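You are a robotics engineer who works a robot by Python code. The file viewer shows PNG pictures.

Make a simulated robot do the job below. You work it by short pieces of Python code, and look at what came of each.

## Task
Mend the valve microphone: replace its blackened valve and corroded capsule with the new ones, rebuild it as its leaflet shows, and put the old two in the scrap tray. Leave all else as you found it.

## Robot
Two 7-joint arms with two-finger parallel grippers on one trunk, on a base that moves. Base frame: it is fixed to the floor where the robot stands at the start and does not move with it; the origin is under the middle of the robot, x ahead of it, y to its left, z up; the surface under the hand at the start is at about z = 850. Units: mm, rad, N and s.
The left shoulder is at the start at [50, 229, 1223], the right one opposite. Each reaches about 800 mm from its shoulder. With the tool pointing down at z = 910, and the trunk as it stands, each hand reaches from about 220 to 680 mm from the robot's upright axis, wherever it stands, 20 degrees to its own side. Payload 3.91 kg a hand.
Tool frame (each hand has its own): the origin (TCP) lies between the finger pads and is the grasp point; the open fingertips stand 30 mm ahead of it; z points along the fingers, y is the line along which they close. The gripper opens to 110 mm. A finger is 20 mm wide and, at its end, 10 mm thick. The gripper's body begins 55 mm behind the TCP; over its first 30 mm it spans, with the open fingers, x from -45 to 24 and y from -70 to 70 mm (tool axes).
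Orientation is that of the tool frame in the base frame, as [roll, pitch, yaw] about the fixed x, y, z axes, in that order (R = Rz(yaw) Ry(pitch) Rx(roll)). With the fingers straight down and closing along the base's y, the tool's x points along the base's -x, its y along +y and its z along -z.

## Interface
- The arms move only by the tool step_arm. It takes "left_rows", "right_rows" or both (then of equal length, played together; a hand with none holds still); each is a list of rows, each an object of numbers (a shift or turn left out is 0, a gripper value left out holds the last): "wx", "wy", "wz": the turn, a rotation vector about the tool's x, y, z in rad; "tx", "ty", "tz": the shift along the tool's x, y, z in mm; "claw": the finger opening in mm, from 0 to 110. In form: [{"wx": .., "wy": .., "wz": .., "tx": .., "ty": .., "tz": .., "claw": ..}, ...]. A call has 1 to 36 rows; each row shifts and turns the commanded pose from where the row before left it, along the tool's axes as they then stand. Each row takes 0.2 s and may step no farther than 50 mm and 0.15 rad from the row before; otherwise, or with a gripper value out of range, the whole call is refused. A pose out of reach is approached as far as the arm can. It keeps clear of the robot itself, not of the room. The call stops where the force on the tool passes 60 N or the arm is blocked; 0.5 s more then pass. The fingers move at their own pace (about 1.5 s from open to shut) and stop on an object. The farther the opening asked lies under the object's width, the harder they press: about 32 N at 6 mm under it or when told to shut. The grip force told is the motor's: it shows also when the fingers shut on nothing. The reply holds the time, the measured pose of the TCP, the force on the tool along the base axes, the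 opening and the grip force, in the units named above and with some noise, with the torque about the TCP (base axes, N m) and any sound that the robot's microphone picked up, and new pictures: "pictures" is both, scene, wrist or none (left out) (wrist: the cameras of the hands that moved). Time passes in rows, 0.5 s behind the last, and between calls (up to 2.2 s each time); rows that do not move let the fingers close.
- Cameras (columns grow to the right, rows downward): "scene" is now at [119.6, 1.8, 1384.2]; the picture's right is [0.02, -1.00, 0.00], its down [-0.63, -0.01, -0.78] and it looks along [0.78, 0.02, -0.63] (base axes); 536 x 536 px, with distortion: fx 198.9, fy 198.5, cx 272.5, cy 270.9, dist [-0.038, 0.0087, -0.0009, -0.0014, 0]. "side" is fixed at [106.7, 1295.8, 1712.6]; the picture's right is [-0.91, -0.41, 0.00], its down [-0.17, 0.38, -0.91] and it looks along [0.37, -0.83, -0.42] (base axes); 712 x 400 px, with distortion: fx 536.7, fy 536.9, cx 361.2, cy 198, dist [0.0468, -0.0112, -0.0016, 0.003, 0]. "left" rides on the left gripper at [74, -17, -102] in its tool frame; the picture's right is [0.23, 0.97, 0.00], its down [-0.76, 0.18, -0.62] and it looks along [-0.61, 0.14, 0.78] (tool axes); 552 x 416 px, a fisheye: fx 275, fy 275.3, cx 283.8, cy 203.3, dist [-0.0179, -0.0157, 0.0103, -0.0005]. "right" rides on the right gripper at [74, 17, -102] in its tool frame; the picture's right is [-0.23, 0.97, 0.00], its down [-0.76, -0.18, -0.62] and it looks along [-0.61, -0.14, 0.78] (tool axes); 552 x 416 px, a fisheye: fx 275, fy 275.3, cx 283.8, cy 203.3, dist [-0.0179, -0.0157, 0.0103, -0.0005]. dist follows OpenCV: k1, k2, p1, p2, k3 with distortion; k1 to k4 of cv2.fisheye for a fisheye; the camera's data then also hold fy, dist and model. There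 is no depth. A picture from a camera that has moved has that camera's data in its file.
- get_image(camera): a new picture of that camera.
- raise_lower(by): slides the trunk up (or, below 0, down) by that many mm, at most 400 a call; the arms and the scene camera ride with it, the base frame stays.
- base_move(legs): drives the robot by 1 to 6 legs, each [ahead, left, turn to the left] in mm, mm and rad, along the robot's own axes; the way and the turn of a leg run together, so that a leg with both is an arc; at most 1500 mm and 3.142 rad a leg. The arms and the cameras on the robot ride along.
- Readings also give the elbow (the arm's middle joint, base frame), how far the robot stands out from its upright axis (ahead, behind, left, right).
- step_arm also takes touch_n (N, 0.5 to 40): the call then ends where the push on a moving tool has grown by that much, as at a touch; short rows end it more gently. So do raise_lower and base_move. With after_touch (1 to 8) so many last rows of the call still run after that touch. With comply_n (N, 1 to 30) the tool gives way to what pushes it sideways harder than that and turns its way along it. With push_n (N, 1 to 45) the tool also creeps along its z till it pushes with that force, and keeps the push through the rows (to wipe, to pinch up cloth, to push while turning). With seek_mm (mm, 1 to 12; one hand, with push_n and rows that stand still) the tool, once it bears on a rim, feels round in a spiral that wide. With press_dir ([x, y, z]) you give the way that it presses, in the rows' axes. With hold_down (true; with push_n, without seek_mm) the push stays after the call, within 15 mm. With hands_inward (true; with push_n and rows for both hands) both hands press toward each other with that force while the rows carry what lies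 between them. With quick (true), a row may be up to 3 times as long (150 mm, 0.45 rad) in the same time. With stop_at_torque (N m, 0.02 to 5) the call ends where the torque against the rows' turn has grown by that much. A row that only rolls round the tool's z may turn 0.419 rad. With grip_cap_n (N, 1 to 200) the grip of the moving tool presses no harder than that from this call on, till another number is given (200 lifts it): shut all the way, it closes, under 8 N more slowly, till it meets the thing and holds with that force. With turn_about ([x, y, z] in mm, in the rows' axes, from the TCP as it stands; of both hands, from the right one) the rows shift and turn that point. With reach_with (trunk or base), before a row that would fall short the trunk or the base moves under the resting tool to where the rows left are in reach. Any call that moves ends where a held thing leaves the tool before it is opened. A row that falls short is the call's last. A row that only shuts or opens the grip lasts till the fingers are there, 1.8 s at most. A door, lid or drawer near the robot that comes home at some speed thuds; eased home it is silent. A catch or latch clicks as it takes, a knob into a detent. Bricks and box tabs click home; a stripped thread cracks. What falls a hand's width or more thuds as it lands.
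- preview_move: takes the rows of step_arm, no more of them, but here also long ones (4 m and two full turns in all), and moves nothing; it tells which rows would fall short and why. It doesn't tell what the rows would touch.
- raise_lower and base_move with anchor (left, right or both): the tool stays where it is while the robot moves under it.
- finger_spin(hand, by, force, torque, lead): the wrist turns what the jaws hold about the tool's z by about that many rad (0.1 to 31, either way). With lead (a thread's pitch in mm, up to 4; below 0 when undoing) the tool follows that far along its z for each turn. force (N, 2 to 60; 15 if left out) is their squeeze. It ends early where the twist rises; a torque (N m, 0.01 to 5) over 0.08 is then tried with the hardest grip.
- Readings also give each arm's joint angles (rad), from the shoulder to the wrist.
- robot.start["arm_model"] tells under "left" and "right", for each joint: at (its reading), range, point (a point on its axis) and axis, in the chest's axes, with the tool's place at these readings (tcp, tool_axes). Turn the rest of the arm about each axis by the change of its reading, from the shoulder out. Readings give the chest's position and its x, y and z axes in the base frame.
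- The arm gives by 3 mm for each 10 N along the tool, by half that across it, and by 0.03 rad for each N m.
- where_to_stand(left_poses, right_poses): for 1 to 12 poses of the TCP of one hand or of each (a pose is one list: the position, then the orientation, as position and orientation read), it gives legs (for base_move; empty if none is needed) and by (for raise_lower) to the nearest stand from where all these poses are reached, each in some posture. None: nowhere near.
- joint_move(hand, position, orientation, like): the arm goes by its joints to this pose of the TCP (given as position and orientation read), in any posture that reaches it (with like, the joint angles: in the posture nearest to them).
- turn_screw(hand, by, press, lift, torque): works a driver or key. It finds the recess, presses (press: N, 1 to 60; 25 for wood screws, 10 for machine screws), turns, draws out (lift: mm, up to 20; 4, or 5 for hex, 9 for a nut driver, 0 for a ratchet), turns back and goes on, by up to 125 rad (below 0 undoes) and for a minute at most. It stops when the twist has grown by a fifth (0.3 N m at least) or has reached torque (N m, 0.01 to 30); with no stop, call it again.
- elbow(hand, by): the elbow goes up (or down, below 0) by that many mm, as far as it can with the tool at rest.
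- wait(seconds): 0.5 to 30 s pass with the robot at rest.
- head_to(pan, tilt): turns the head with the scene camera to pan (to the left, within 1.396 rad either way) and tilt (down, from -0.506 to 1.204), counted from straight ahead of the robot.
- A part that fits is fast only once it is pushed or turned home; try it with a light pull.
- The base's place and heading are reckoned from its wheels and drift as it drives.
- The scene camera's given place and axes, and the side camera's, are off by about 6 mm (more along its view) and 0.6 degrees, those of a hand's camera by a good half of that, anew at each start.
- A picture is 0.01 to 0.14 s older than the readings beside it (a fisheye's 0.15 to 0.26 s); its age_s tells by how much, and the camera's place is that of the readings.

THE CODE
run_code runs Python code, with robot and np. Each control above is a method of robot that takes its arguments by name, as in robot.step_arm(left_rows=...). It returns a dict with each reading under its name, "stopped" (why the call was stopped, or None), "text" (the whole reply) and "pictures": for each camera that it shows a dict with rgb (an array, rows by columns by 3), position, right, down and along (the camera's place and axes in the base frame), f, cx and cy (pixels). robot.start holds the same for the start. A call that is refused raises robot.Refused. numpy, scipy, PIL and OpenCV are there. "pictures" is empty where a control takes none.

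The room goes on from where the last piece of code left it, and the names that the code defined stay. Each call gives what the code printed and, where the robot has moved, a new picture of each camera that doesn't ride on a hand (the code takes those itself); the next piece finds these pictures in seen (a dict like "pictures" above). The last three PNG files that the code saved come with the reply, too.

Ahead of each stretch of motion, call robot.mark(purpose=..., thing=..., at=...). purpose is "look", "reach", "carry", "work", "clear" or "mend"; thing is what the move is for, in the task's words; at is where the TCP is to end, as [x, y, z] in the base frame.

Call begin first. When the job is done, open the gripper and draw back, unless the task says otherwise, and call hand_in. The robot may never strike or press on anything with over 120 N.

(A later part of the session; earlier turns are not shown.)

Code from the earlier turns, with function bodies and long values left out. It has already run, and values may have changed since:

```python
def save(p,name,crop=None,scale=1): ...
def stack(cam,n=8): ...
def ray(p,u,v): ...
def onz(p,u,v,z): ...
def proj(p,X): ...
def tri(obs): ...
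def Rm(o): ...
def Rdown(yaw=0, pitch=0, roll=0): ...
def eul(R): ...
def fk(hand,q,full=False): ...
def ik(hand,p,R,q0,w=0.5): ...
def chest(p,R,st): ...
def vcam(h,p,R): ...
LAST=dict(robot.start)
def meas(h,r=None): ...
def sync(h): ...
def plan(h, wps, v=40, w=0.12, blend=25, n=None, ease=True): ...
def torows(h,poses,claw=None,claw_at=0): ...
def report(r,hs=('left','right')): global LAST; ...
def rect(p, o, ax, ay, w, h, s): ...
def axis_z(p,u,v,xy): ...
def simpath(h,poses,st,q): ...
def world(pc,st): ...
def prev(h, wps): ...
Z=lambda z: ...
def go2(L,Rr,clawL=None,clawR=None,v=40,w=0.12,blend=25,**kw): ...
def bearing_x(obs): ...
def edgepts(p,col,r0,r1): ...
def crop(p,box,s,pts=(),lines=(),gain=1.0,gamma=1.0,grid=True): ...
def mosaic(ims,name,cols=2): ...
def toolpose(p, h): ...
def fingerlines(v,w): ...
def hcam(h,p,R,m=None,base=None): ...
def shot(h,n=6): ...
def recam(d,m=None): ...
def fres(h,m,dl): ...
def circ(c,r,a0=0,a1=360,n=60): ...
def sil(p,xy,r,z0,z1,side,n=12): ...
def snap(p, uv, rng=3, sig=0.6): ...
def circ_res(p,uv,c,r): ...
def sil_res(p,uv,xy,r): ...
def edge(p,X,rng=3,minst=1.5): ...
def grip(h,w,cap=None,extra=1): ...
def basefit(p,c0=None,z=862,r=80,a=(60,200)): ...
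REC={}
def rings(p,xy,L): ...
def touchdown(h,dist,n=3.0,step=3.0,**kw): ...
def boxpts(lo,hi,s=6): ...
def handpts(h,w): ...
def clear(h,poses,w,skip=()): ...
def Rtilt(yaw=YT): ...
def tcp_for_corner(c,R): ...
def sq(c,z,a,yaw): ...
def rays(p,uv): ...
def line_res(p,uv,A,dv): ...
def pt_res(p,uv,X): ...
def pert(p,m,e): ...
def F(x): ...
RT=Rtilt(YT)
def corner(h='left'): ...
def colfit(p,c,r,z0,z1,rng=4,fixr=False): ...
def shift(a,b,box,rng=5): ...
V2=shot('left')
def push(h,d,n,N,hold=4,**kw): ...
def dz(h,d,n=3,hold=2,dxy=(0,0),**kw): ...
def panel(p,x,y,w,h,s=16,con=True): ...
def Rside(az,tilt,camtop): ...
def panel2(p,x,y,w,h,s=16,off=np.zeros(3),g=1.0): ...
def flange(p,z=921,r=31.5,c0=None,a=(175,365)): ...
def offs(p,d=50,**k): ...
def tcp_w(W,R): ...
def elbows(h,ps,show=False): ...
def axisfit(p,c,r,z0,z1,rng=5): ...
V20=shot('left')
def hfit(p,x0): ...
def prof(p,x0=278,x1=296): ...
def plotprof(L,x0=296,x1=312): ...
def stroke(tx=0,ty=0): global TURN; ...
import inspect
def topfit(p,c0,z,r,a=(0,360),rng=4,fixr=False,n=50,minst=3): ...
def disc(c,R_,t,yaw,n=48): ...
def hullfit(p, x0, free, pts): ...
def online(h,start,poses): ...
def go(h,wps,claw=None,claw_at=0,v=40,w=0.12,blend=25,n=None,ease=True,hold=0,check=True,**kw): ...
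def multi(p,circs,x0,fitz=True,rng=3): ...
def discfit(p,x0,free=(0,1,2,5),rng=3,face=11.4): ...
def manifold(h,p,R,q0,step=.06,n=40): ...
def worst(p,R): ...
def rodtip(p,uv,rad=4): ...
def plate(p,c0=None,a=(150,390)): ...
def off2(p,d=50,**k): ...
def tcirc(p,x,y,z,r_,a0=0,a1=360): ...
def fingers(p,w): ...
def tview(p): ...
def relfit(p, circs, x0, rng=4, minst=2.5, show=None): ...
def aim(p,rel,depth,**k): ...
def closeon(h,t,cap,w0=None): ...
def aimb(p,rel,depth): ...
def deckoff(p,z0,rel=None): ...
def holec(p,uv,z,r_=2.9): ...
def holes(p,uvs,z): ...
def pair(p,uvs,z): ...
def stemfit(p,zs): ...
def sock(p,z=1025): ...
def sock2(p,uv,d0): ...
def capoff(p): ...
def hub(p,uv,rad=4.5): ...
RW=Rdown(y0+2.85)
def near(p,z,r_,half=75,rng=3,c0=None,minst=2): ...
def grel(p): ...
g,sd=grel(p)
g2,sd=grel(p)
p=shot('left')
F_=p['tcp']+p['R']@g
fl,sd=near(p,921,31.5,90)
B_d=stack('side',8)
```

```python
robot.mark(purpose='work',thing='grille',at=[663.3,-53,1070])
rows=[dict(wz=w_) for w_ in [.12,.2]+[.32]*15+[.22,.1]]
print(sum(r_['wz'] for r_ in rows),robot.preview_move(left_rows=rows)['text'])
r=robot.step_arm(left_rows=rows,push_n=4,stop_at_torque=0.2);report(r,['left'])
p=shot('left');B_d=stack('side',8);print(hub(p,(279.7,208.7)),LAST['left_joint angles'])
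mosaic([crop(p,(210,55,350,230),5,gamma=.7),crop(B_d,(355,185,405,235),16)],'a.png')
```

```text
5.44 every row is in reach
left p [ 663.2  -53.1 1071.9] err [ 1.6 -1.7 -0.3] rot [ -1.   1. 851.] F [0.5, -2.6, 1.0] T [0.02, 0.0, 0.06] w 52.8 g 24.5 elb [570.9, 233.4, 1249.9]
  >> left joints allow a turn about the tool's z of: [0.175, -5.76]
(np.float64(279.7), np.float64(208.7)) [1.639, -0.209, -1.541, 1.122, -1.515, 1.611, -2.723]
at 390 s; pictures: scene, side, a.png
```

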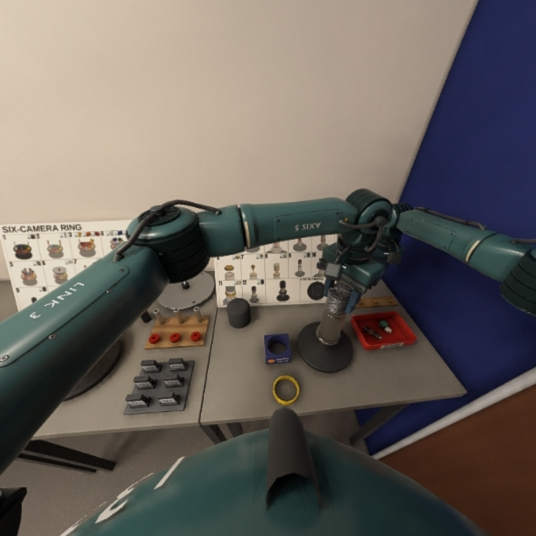

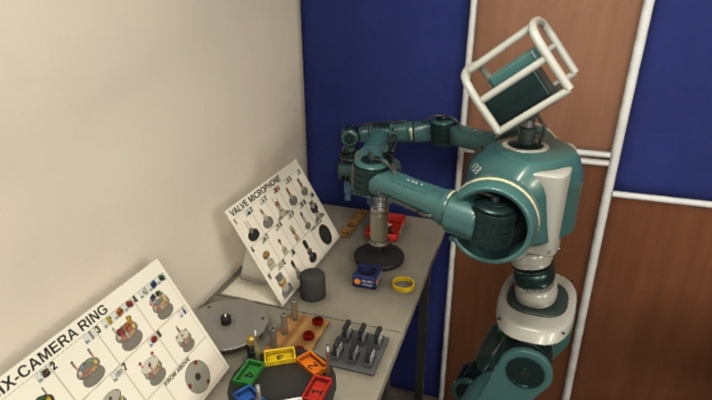

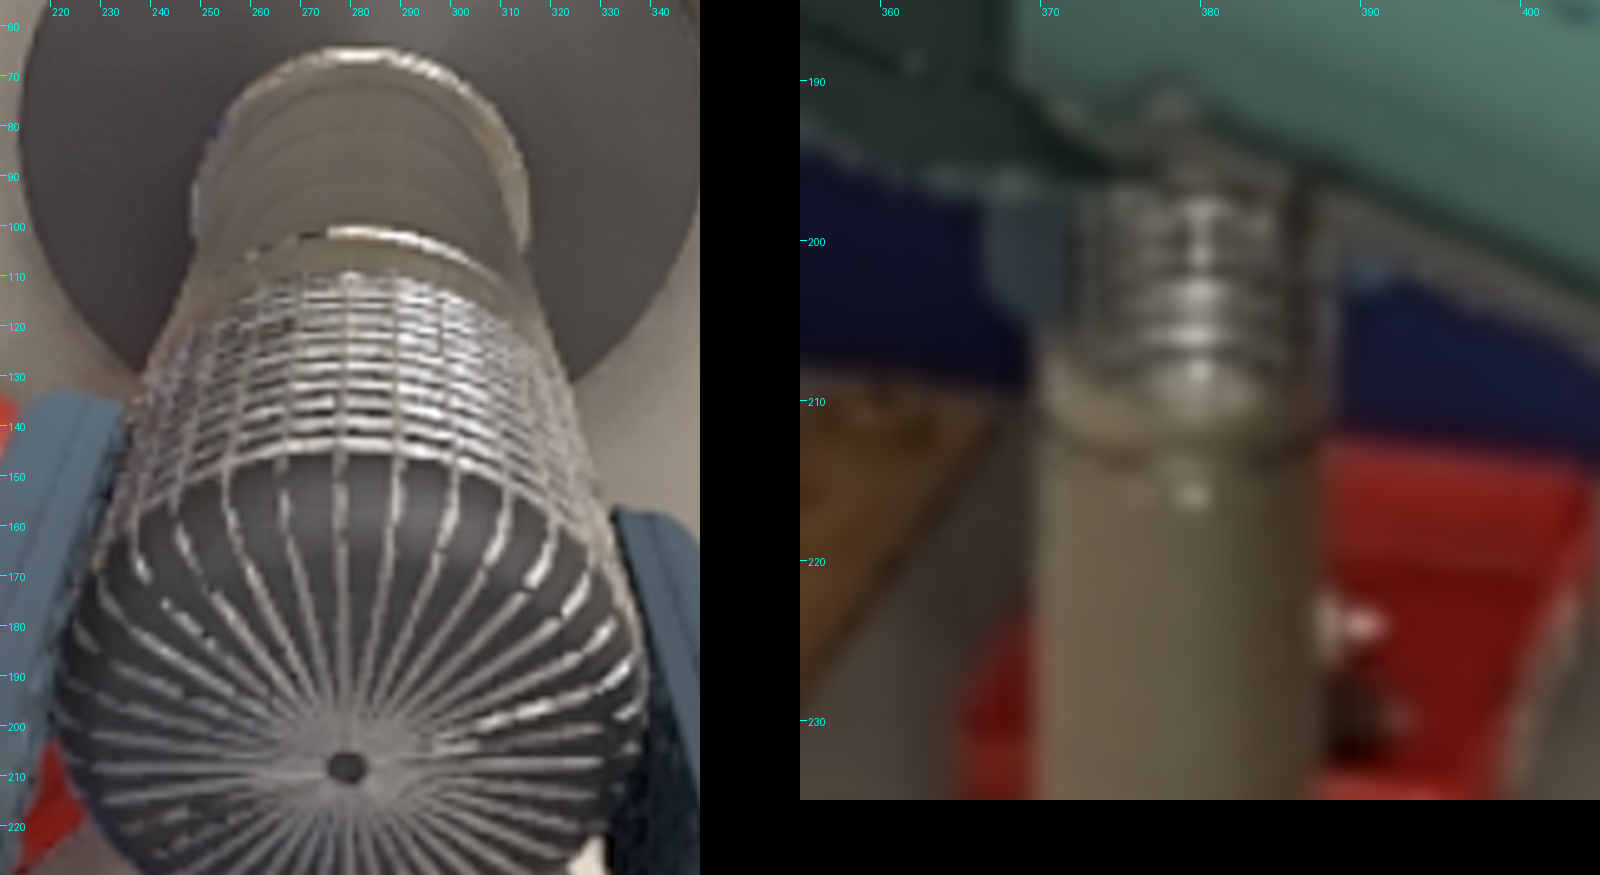

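```python
TURN=5.44;GL=[]
def screw(tx=0,ty=0,tq=0.2,back=5.44,tz=-0.8):
    global TURN
    k=int(np.ceil((back-.64)/.4));mid=(back-.64)/k
    rows=[dict(claw=61,tz=tz/2),dict(tz=tz/2,tx=tx,ty=ty,wz=-.15)]+[dict(wz=-w_) for w_ in [.3]+[mid]*k+[.19]]+[dict(claw=0)]
    r=robot.step_arm(left_rows=[dict(claw=61)]+[dict(tz=tz,tx=tx,ty=ty,wz=-.15)]+rows[2:],grip_cap_n=26);report(r,['left'])
    a=shot('left');q0_=LAST['left_joint angles'][6];R0=meas('left')[1]
    rows=[dict(wz=w_) for w_ in [.12,.2]+[.32]*15+[.22,.1]]
    r=robot.step_arm(left_rows=rows,push_n=4,stop_at_torque=tq);report(r,['left'])
    b=shot('left');d=q0_-LAST['left_joint angles'][6];TURN+=d;print('turned',round(d,2),'total',round(TURN,1),hub(a,(279.7,209)),hub(b,(279.7,209)))
    GL.append((a,b,stack('side',8)));return r
r=screw()
a,b,B_d=GL[-1]
mosaic([crop(a,(210,55,350,230),4.5,gamma=.7),crop(b,(210,55,350,230),4.5,gamma=.7),crop(B_d,(360,190,400,235),15)],'a.png',cols=3)
```

```text
left p [ 663.6  -51.2 1071.7] err [ 2.   0.2 -0.5] rot [1. 0. 9.] F [2.7, -1.1, 0.3] T [0.03, 0.0, 0.01] w 53.1 g 24.3 elb [571.3, 234.0, 1276.6]
  >> left joints allow a turn about the tool's z of: [5.585, -0.349]
left p [ 662.   -52.9 1071.3] err [ 0.4 -1.5 -0.9] rot [  2.   1. 854.] F [-0.4, -1.7, 2.5] T [0.0, 0.02, 0.02] w 53.1 g 24.5 elb [573.7, 233.4, 1249.4]
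  >> left joints allow a turn about the tool's z of: [0.175, -5.76]
turned 5.43 total 10.9 (np.float64(278.7), np.float64(210.5)) (np.float64(278.95), np.float64(210.5))
at 399 s; pictures: scene, side, a.png
```

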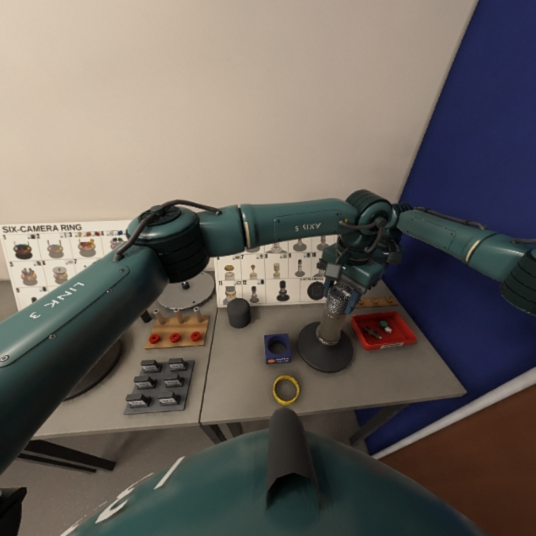

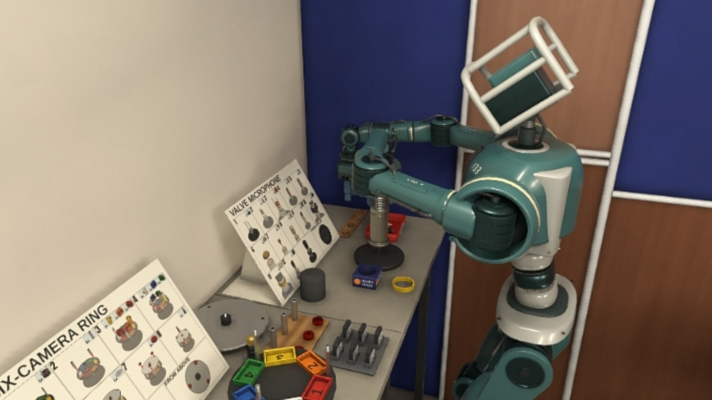

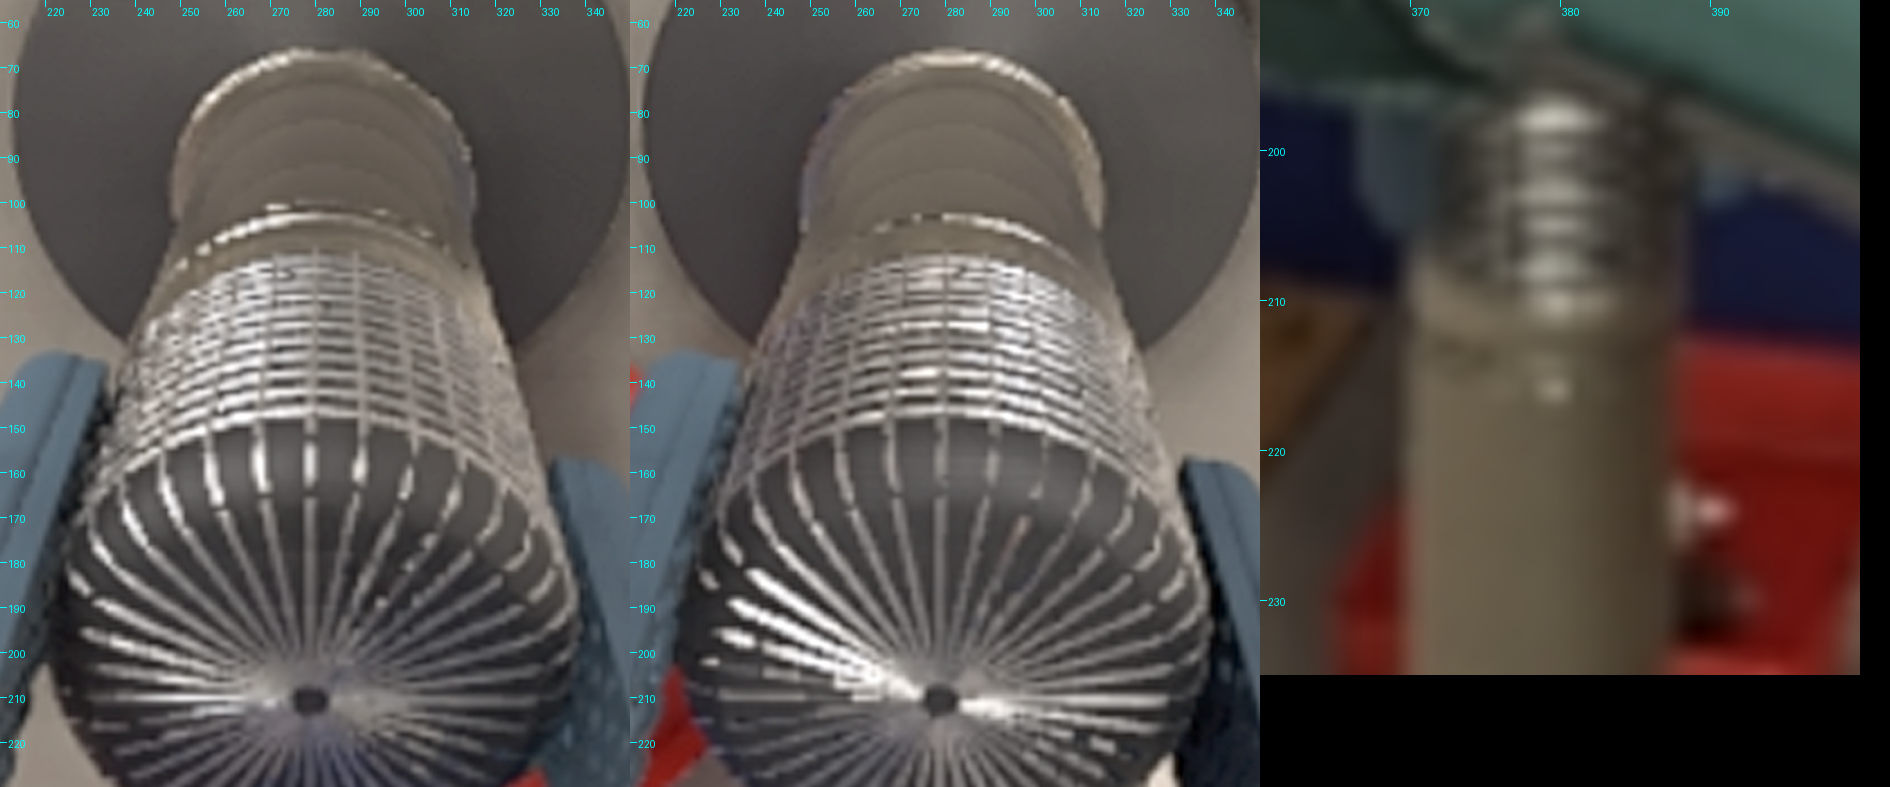

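```python
t_=meas('left')[1].T@np.array([.3,-.6,0])
r=screw(float(t_[0]),float(t_[1]))
a,b,B_d=GL[-1]
mosaic([crop(a,(210,55,350,230),4.5,gamma=.7),crop(b,(210,55,350,230),4.5,gamma=.7),crop(B_d,(360,190,400,235),15)],'a.png',cols=3)
```

```text
left p [ 661.9  -51.8 1067.8] err [ 0.3 -0.4 -4.4] rot [-7.  3.  9.] F [-0.1, -0.8, 0.3] T [0.0, -0.04, 0.03] w 53.8 g 25.3 elb [568.4, 232.9, 1275.8]
  >> left joints allow a turn about the tool's z of: [5.585, -0.349]
left p [ 661.2  -51.5 1067.1] err [-0.4 -0.1 -5.1] rot [ -4.   2. 855.] F [-2.2, -0.8, 3.1] T [0.04, 0.01, 0.01] w 53.5 g 24.7 elb [571.6, 234.8, 1246.8]
  >> left joints allow a turn about the tool's z of: [0.175, -5.76]
turned 5.42 total 16.3 (np.float64(278.95), np.float64(213.0)) (np.float64(278.95), np.float64(213.0))
at 408 s; pictures: scene, side, a.png
```

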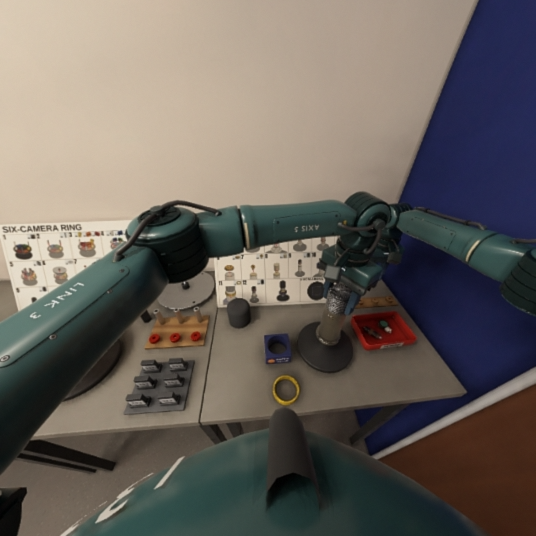

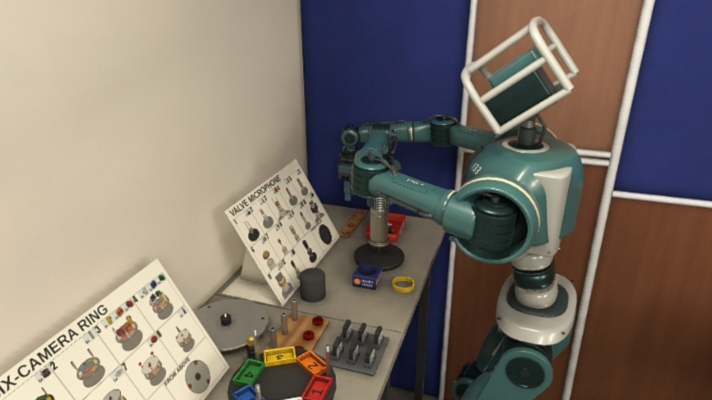

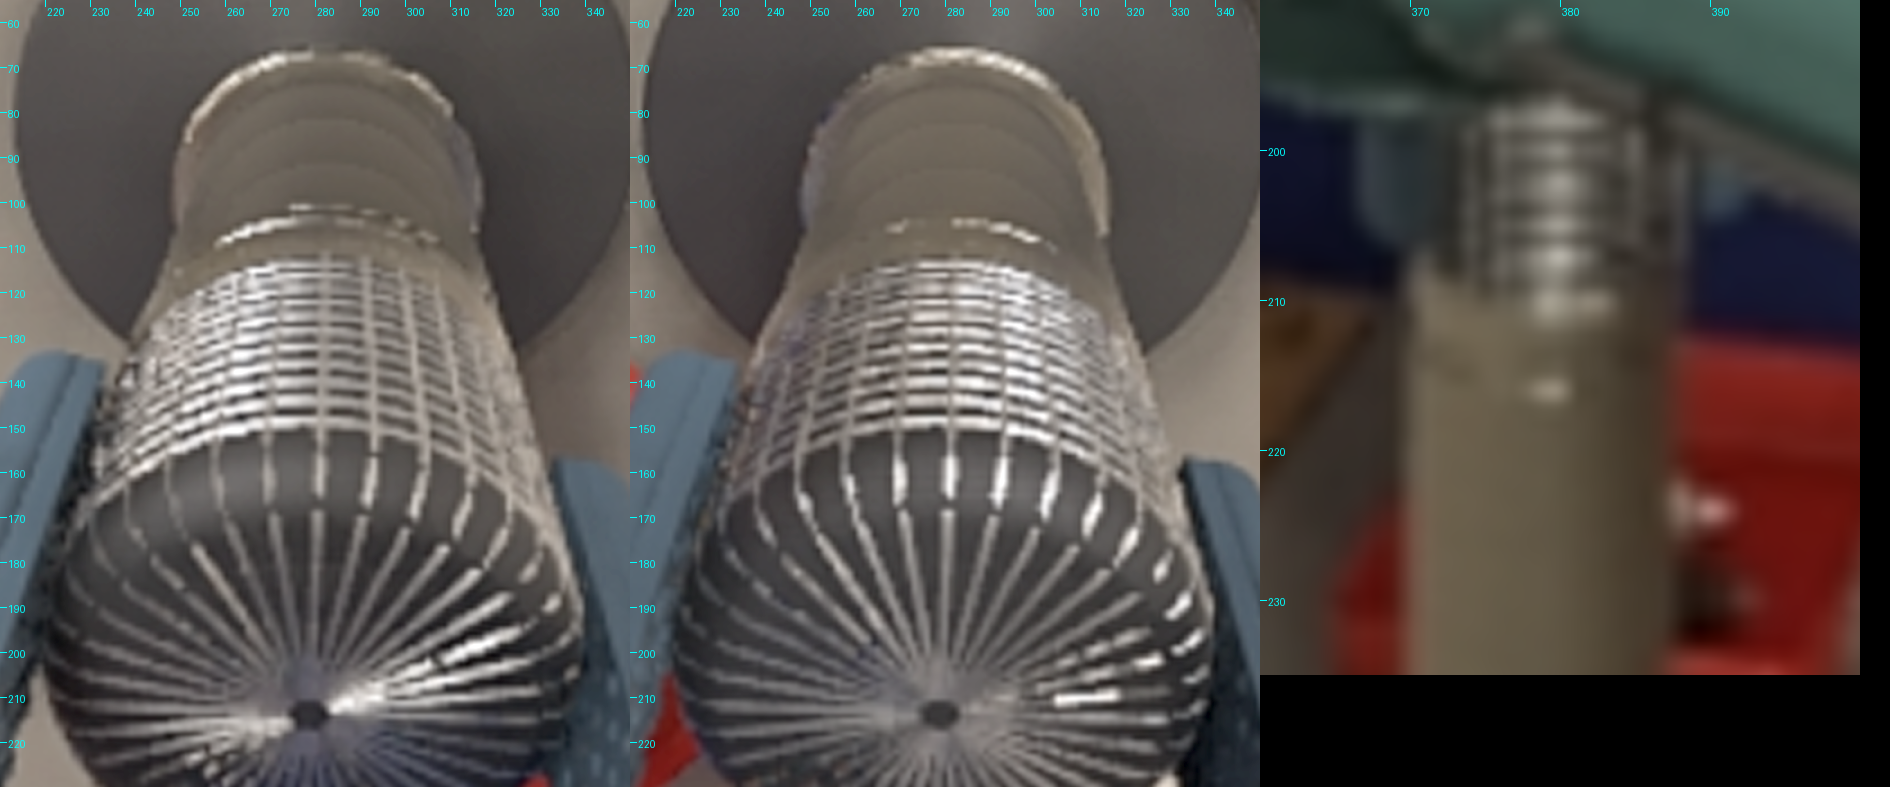

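```python
k=12;mid=(5.44-.64)/k
t_=meas('left')[1].T@np.array([-.2,-.2,0])
r=robot.step_arm(left_rows=[dict(claw=61),dict(tz=-2.0,tx=float(t_[0]),ty=float(t_[1]),wz=-.15)]+[dict(wz=-w_) for w_ in [.3]+[mid]*k+[.19]]+[dict(claw=0)],grip_cap_n=15);report(r,['left'])
a=shot('left');q0_=LAST['left_joint angles'][6];S0_=stack('scene',8)
rows=[dict(wz=w_) for w_ in [.1]+[.155]*34]
r=robot.step_arm(left_rows=rows,push_n=3,stop_at_torque=0.2);report(r,['left'])
b=shot('left');d=q0_-LAST['left_joint angles'][6];TURN+=d;print('turned',round(d,2),'total',round(TURN,1),hub(a,(279.7,213)),hub(b,(279.7,213)))
B_d=stack('side',8)
mosaic([crop(a,(210,55,350,230),4.5,gamma=.7),crop(b,(210,55,350,230),4.5,gamma=.7),crop(B_d,(360,190,400,235),15)],'a.png',cols=3)
```

```text
left p [ 662.3  -52.  1068.1] err [ 0.7 -0.6 -4.1] rot [-1. -1.  9.] F [0.4, -0.2, 0.2] T [0.02, -0.04, 0.01] w 53.7 g 12.8 elb [570.4, 234.4, 1276.5]
  >> left joints allow a turn about the tool's z of: [5.585, -0.349]
STOPPED: stopped in row 17 (left hand): the torque grew by the amount asked; the commanded pose is now the measured one
left p [ 662.7  -52.3 1066.5] err [ 1.1 -0.9 -5.7] rot [    3.    -4. -2462.] F [-0.6, 1.1, -0.6] T [0.13, -0.05, -0.22] w 53.7 g 15.6 elb [570.1, 232.7, 1257.3]
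  >> left joints allow a turn about the tool's z of: [3.142, -2.793] | stopped in row 17 (left hand): the torque grew by the amount asked; the commanded pose is now the measured one
turned 2.46 total 18.7 (np.float64(278.7), np.float64(214.0)) (np.float64(280.2), np.float64(209.0))
at 417 s; pictures: scene, side, a.png
```

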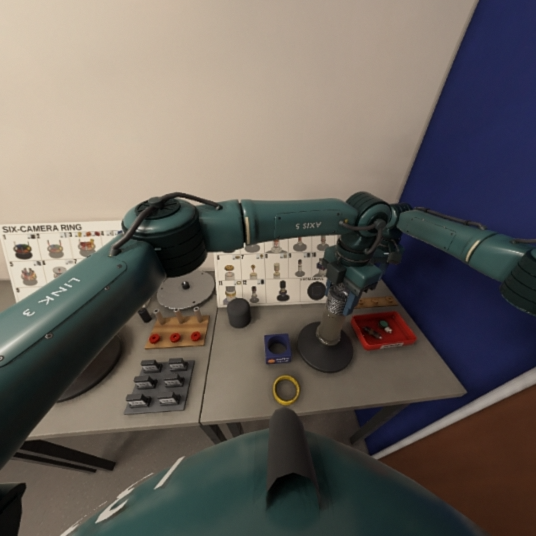

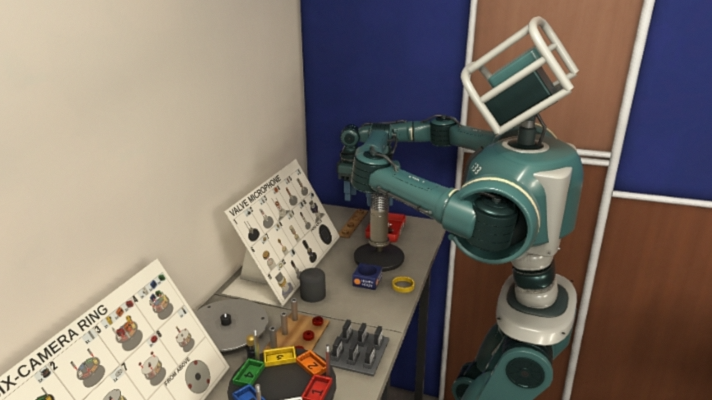

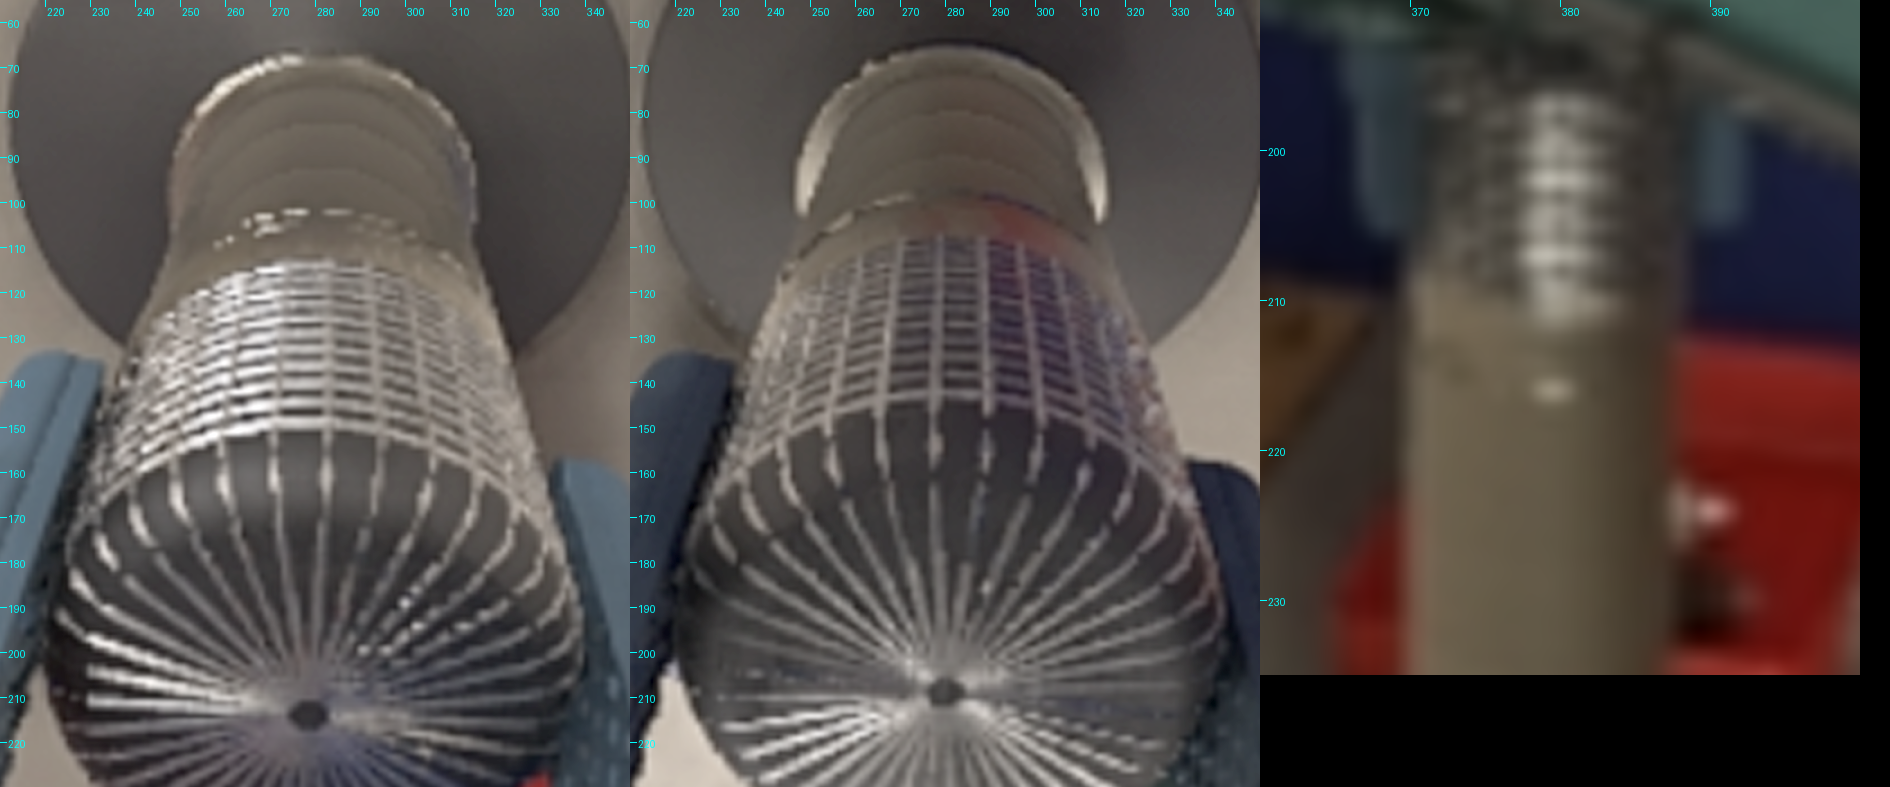

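```python
sync('left')
r=robot.step_arm(left_rows=[dict(wz=.007,tz=-.5)]+[dict(tz=-.5)]*7,touch_n=4.5);report(r,['left']);sync('left')
b2=shot('left');print(hub(b2,(279.7,209)))
S1_=stack('scene',12);B_d=stack('side',12)
mosaic([crop(REC['capsule0']['d'],(350,225,410,275),12,gamma=.55),crop(B_d,(350,225,410,275),12,gamma=.55),crop(REC['capsule0']['s'],(292,315,358,375),11,gamma=.55),crop(S1_,(292,315,358,375),11,gamma=.55)],'a.png')
```

```text
STOPPED: stopped in row 7 (left hand): the force on the tool changed by as much as was asked; the commanded pose now lies on the row's line, as far along as the tool got
left p [ 662.8  -52.3 1066.5] err [0.1 0.  0. ] rot [-1. -0.  0.] F [-0.9, 1.8, 0.1] T [0.08, 0.02, 0.0] w 53.7 g 15.9 elb [571.1, 233.6, 1260.6]
  >> left joints allow a turn about the tool's z of: [3.142, -2.793] | stopped in row 7 (left hand): the force on the tool changed by as much as was asked; the commanded pose now lies on the row's line, as far along as the tool got
(np.float64(280.2), np.float64(208.75))
at 419 s; pictures: scene, side, a.png
```

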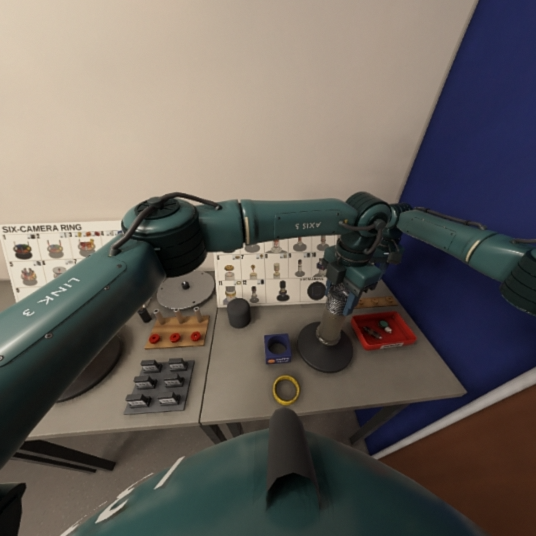

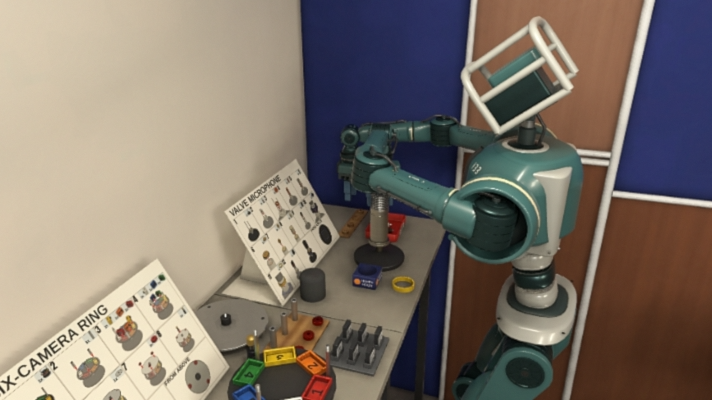

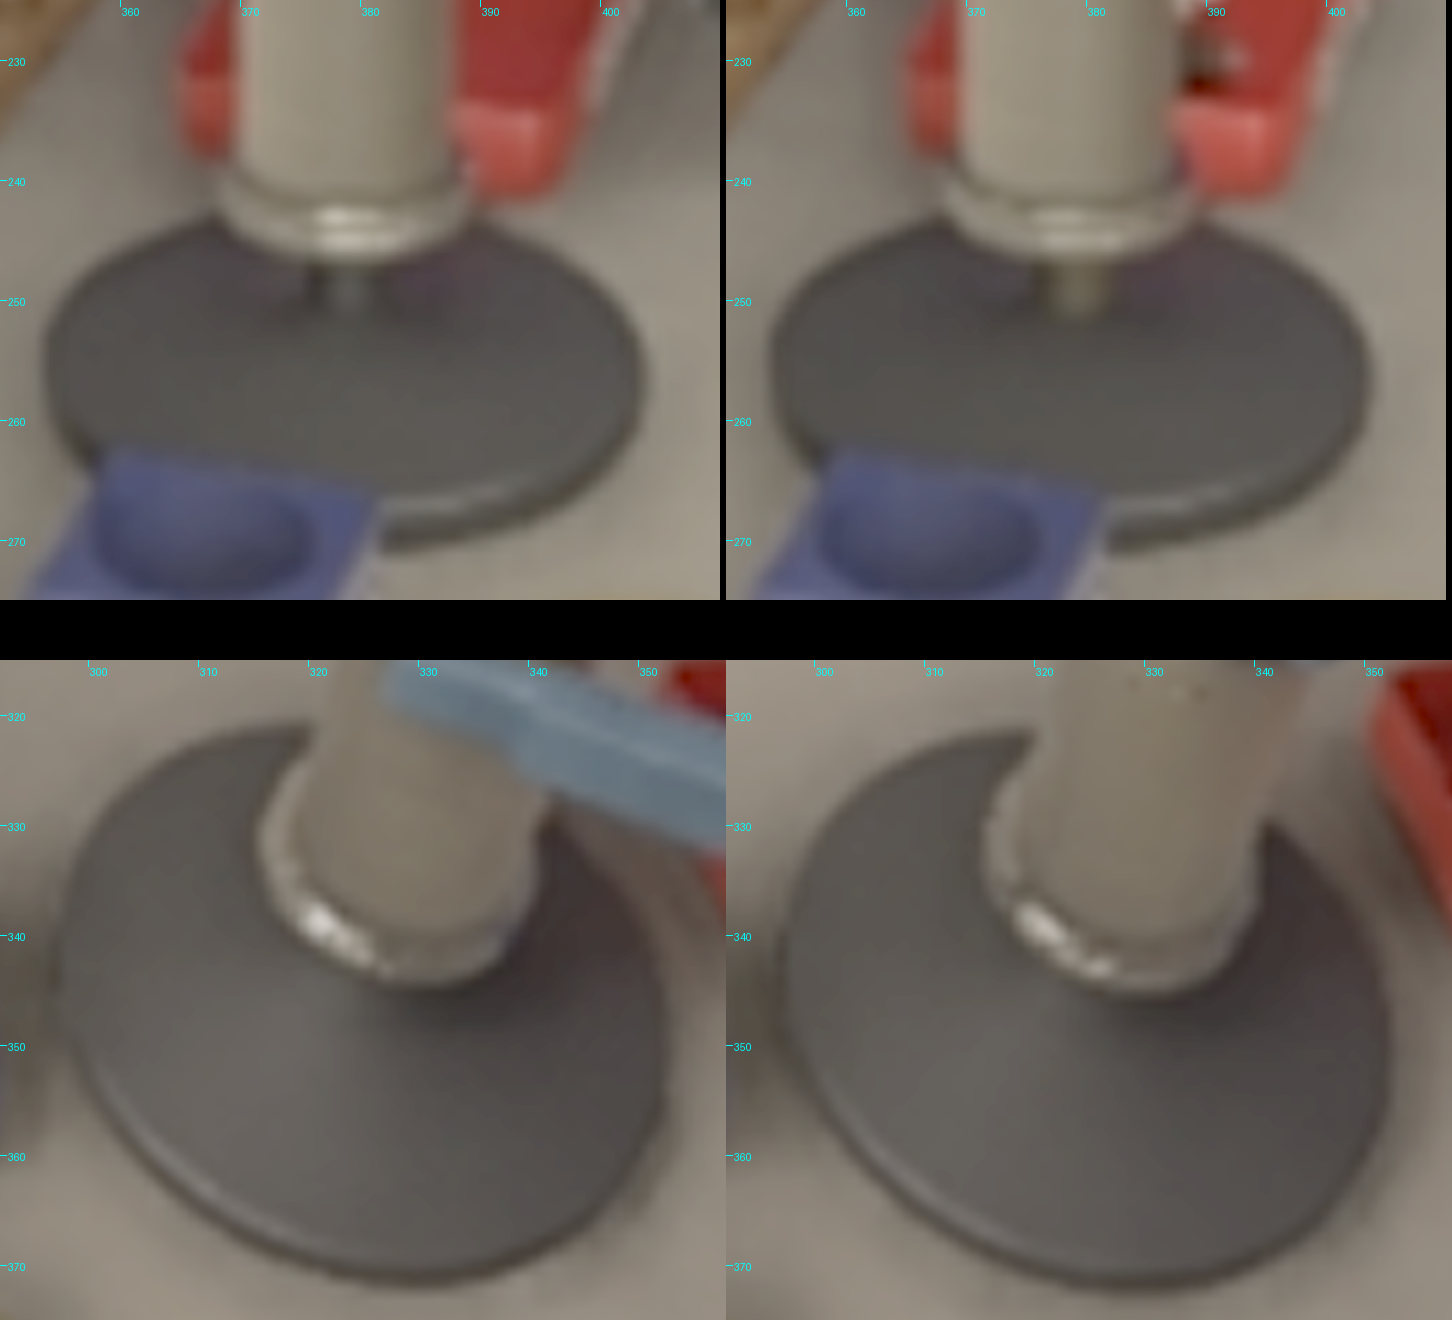

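```python
robot.mark(purpose='clear',thing='grille',at=[663,-53,1125])
grip('left',66,extra=0)
p=shot('left',10);REC['grille']['done']=p
for i in range(1,36):
    v_=globals().get('V%d'%i)
    if isinstance(v_,dict) and 'tcp' in v_: print(i,v_['tcp'].round(),round(float(np.arctan2(-v_['R'][1,0],-v_['R'][0,0])),2),round(float(v_['R'][2,2]),2),v_.get('w'),end=' | ')
print();print(REC['grille']['above']['tcp'],REC['flag'].keys(),REC['ring'].keys(),REC['foam'].keys())
mosaic([crop(p,(210,55,350,250),4.5,gamma=.7),crop(REC['grille']['above'],(210,35,350,230),4.5,gamma=.7)],'a.png')
```

```text
left p [ 664.3  -54.  1068. ] err [ 1.5 -1.7  1.5] rot [0. 0. 0.] F [0.1, -0.5, -0.3] T [-0.01, 0.0, 0.0] w 65.4 g 0.1 elb [569.1, 234.7, 1259.1]
  >> left joints allow a turn about the tool's z of: [3.142, -2.793]
1 [ 664.  -53. 1118.] 1.67 -1.0 71.6 | 2 [ 664.  -54. 1066.] 1.67 -1.0 66.0 | 3 [ 664.  -54. 1066.] 1.67 -1.0 53.8 | 4 [ 663.  -52. 1080.] 1.67 -1.0 53.8 | 5 [ 663.  -54. 1070.] 1.67 -1.0 53.6 | 6 [ 662.  -54. 1066.] 1.67 -1.0 53.6 | 7 [ 663.  -54. 1065.] 1.67 -1.0 53.6 | 8 [ 662.  -54. 1065.] 1.67 -1.0 53.6 | 9 [ 662.  -54. 1065.] 1.67 -1.0 53.6 | 10 [ 663.  -55. 1070.] 1.67 -1.0 53.6 | 11 [ 663.  -55. 1066.] 1.67 -1.0 53.6 | 12 [ 664.  -55. 1063.] 1.67 -1.0 53.6 | 13 [ 663.  -55. 1063.] 1.67 -1.0 61.4 | 14 [ 663.  -55. 1044.] 1.67 -1.0 61.4 | 15 [ 664.  -55. 1042.] 1.67 -1.0 53.8 | 16 [ 663.  -56. 1063.] 1.67 -1.0 53.5 | 17 [ 662.  -56. 1074.] 1.67 -1.0 53.5 | 18 [ 664.  -54. 1070.] 1.67 -1.0 53.5 | 19 [ 664.  -55. 1064.] 1.67 -1.0 53.5 | 20 [ 664.  -55. 1065.] 1.67 -1.0 53.5 | 21 [ 664.  -56. 1068.] 1.67 -1.0 53.5 | 22 [ 663.  -56. 1067.] 1.66 -1.0 53.5 | 23 [ 663.  -56. 1066.] 2.26 -1.0 53.5 | 24 [ 663.  -55. 1066.] -3.01 -1.0 53.5 | 25 [ 663.  -55. 1066.] -1.62 -1.0 53.5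 | 26 [ 663.  -55. 1066.] -0.64 -1.0 53.1 | 27 [ 663.  -54. 1068.] 2.31 -1.0 53.1 | 28 [ 663.  -55. 1069.] -1.71 -1.0 53.1 | 29 [ 662.  -54. 1069.] -0.69 -1.0 53.6 | 30 [ 662.  -55. 1070.] -1.74 -1.0 53.4 | 31 [ 663.  -53. 1070.] -0.71 -1.0 53.1 | 32 [ 663.  -54. 1070.] -1.78 -1.0 53.1 | 33 [ 662.  -54. 1085.] -1.81 -1.0 52.8 | 34 [ 662.  -53. 1147.] -1.81 -1.0 52.8 | 35 [ 665.  -50. 1119.] 1.67 -1.0 57.8 | 
[ 661.9  -53.1 1147.4] dict_keys(['mic', 'img', 'w', 'above', 'tab', 'timg', 'oimg']) dict_keys(['mic', 'img', 'w', 'above', 'tab', 'timg', 'oimg']) dict_keys(['mic', 'img', 'w', 'tab', 'timg', 'oimg'])
at 420 s; pictures: scene, side, a.png
```

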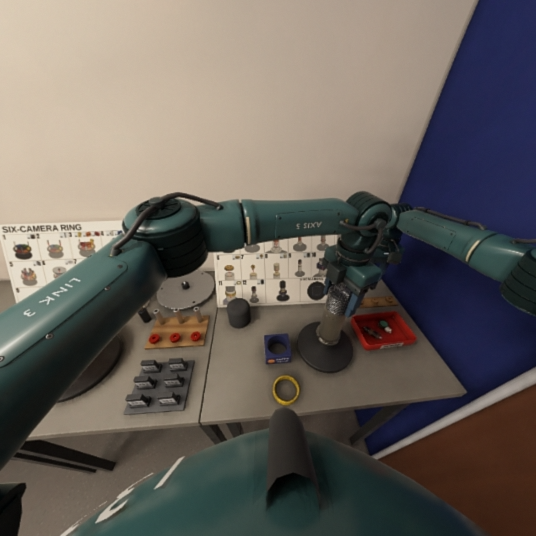

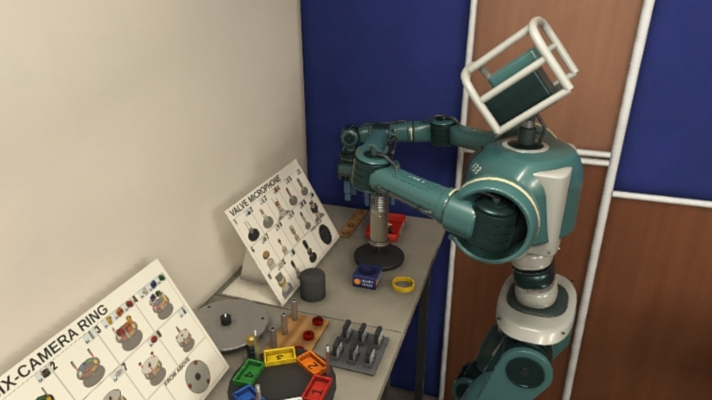

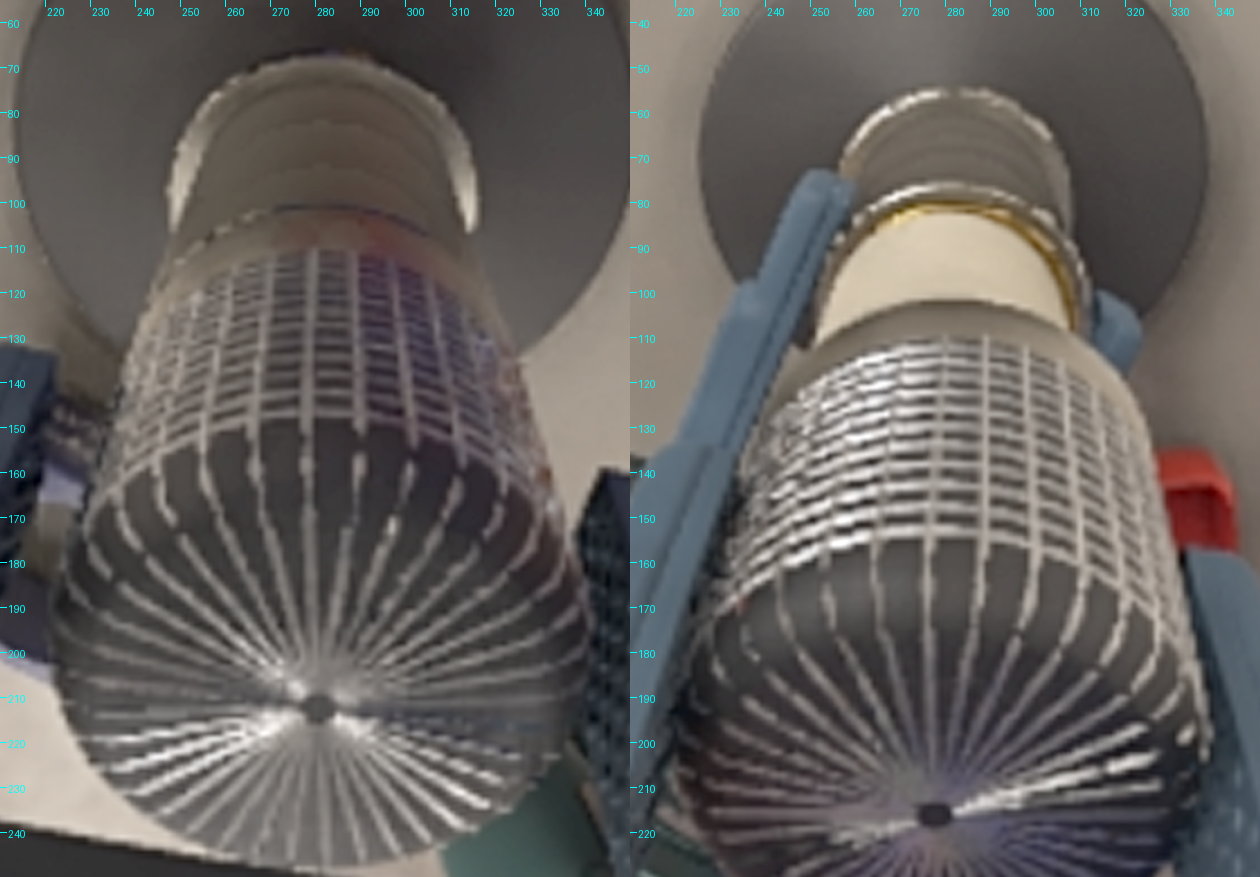

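```python
mosaic([crop(q_,(225,55,340,230),5,gamma=.7) for q_ in (p,V2,V20)],'a.png',cols=3)
def hubz(q_,uv):
    hb=hub(q_,uv);x,sd,e=topfit(tview(q_),(0,0),-(q_['tcp'][2]-1011.4),27,a=(-45,45),rng=2,fixr=True,minst=1)
    c,_=near(q_,921,31.5,90);o,d=ray(q_,*hb);t=((c-o[:2])@d[:2])/(d[:2]@d[:2]);return hb,(o+t*d).round(1),c.round(1)
print(hubz(p,(280.5,212.5)))
for nm in ('V2','V3','V20'):
    q_=globals()[nm];print(nm,hubz(q_,(279,214)))
F=REC['flag'];print({k:F[k] for k in ('mic','tab','w')},F['above']['tcp'])
mosaic([crop(F[k],(130,20,430,300),2.6,gamma=.7) for k in ('img','above','timg','oimg')],'b.png')
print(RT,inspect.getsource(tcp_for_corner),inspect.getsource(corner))
```

```text
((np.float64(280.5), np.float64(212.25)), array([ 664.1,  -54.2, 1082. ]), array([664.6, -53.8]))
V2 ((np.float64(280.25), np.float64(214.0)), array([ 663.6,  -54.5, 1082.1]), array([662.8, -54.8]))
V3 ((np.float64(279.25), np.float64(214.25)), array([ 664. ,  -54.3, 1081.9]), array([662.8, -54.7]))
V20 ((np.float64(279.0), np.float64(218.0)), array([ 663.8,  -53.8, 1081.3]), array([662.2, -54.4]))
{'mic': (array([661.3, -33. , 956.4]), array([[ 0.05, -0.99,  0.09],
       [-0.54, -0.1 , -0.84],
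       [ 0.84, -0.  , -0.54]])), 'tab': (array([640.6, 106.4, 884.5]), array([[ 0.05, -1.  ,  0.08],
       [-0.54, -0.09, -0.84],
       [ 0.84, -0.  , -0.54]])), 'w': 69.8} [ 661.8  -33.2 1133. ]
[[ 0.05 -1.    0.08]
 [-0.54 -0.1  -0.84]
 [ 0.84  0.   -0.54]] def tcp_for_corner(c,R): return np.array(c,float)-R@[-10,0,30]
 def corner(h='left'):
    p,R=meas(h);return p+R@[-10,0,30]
at 420 s; pictures: a.png, b.png
```

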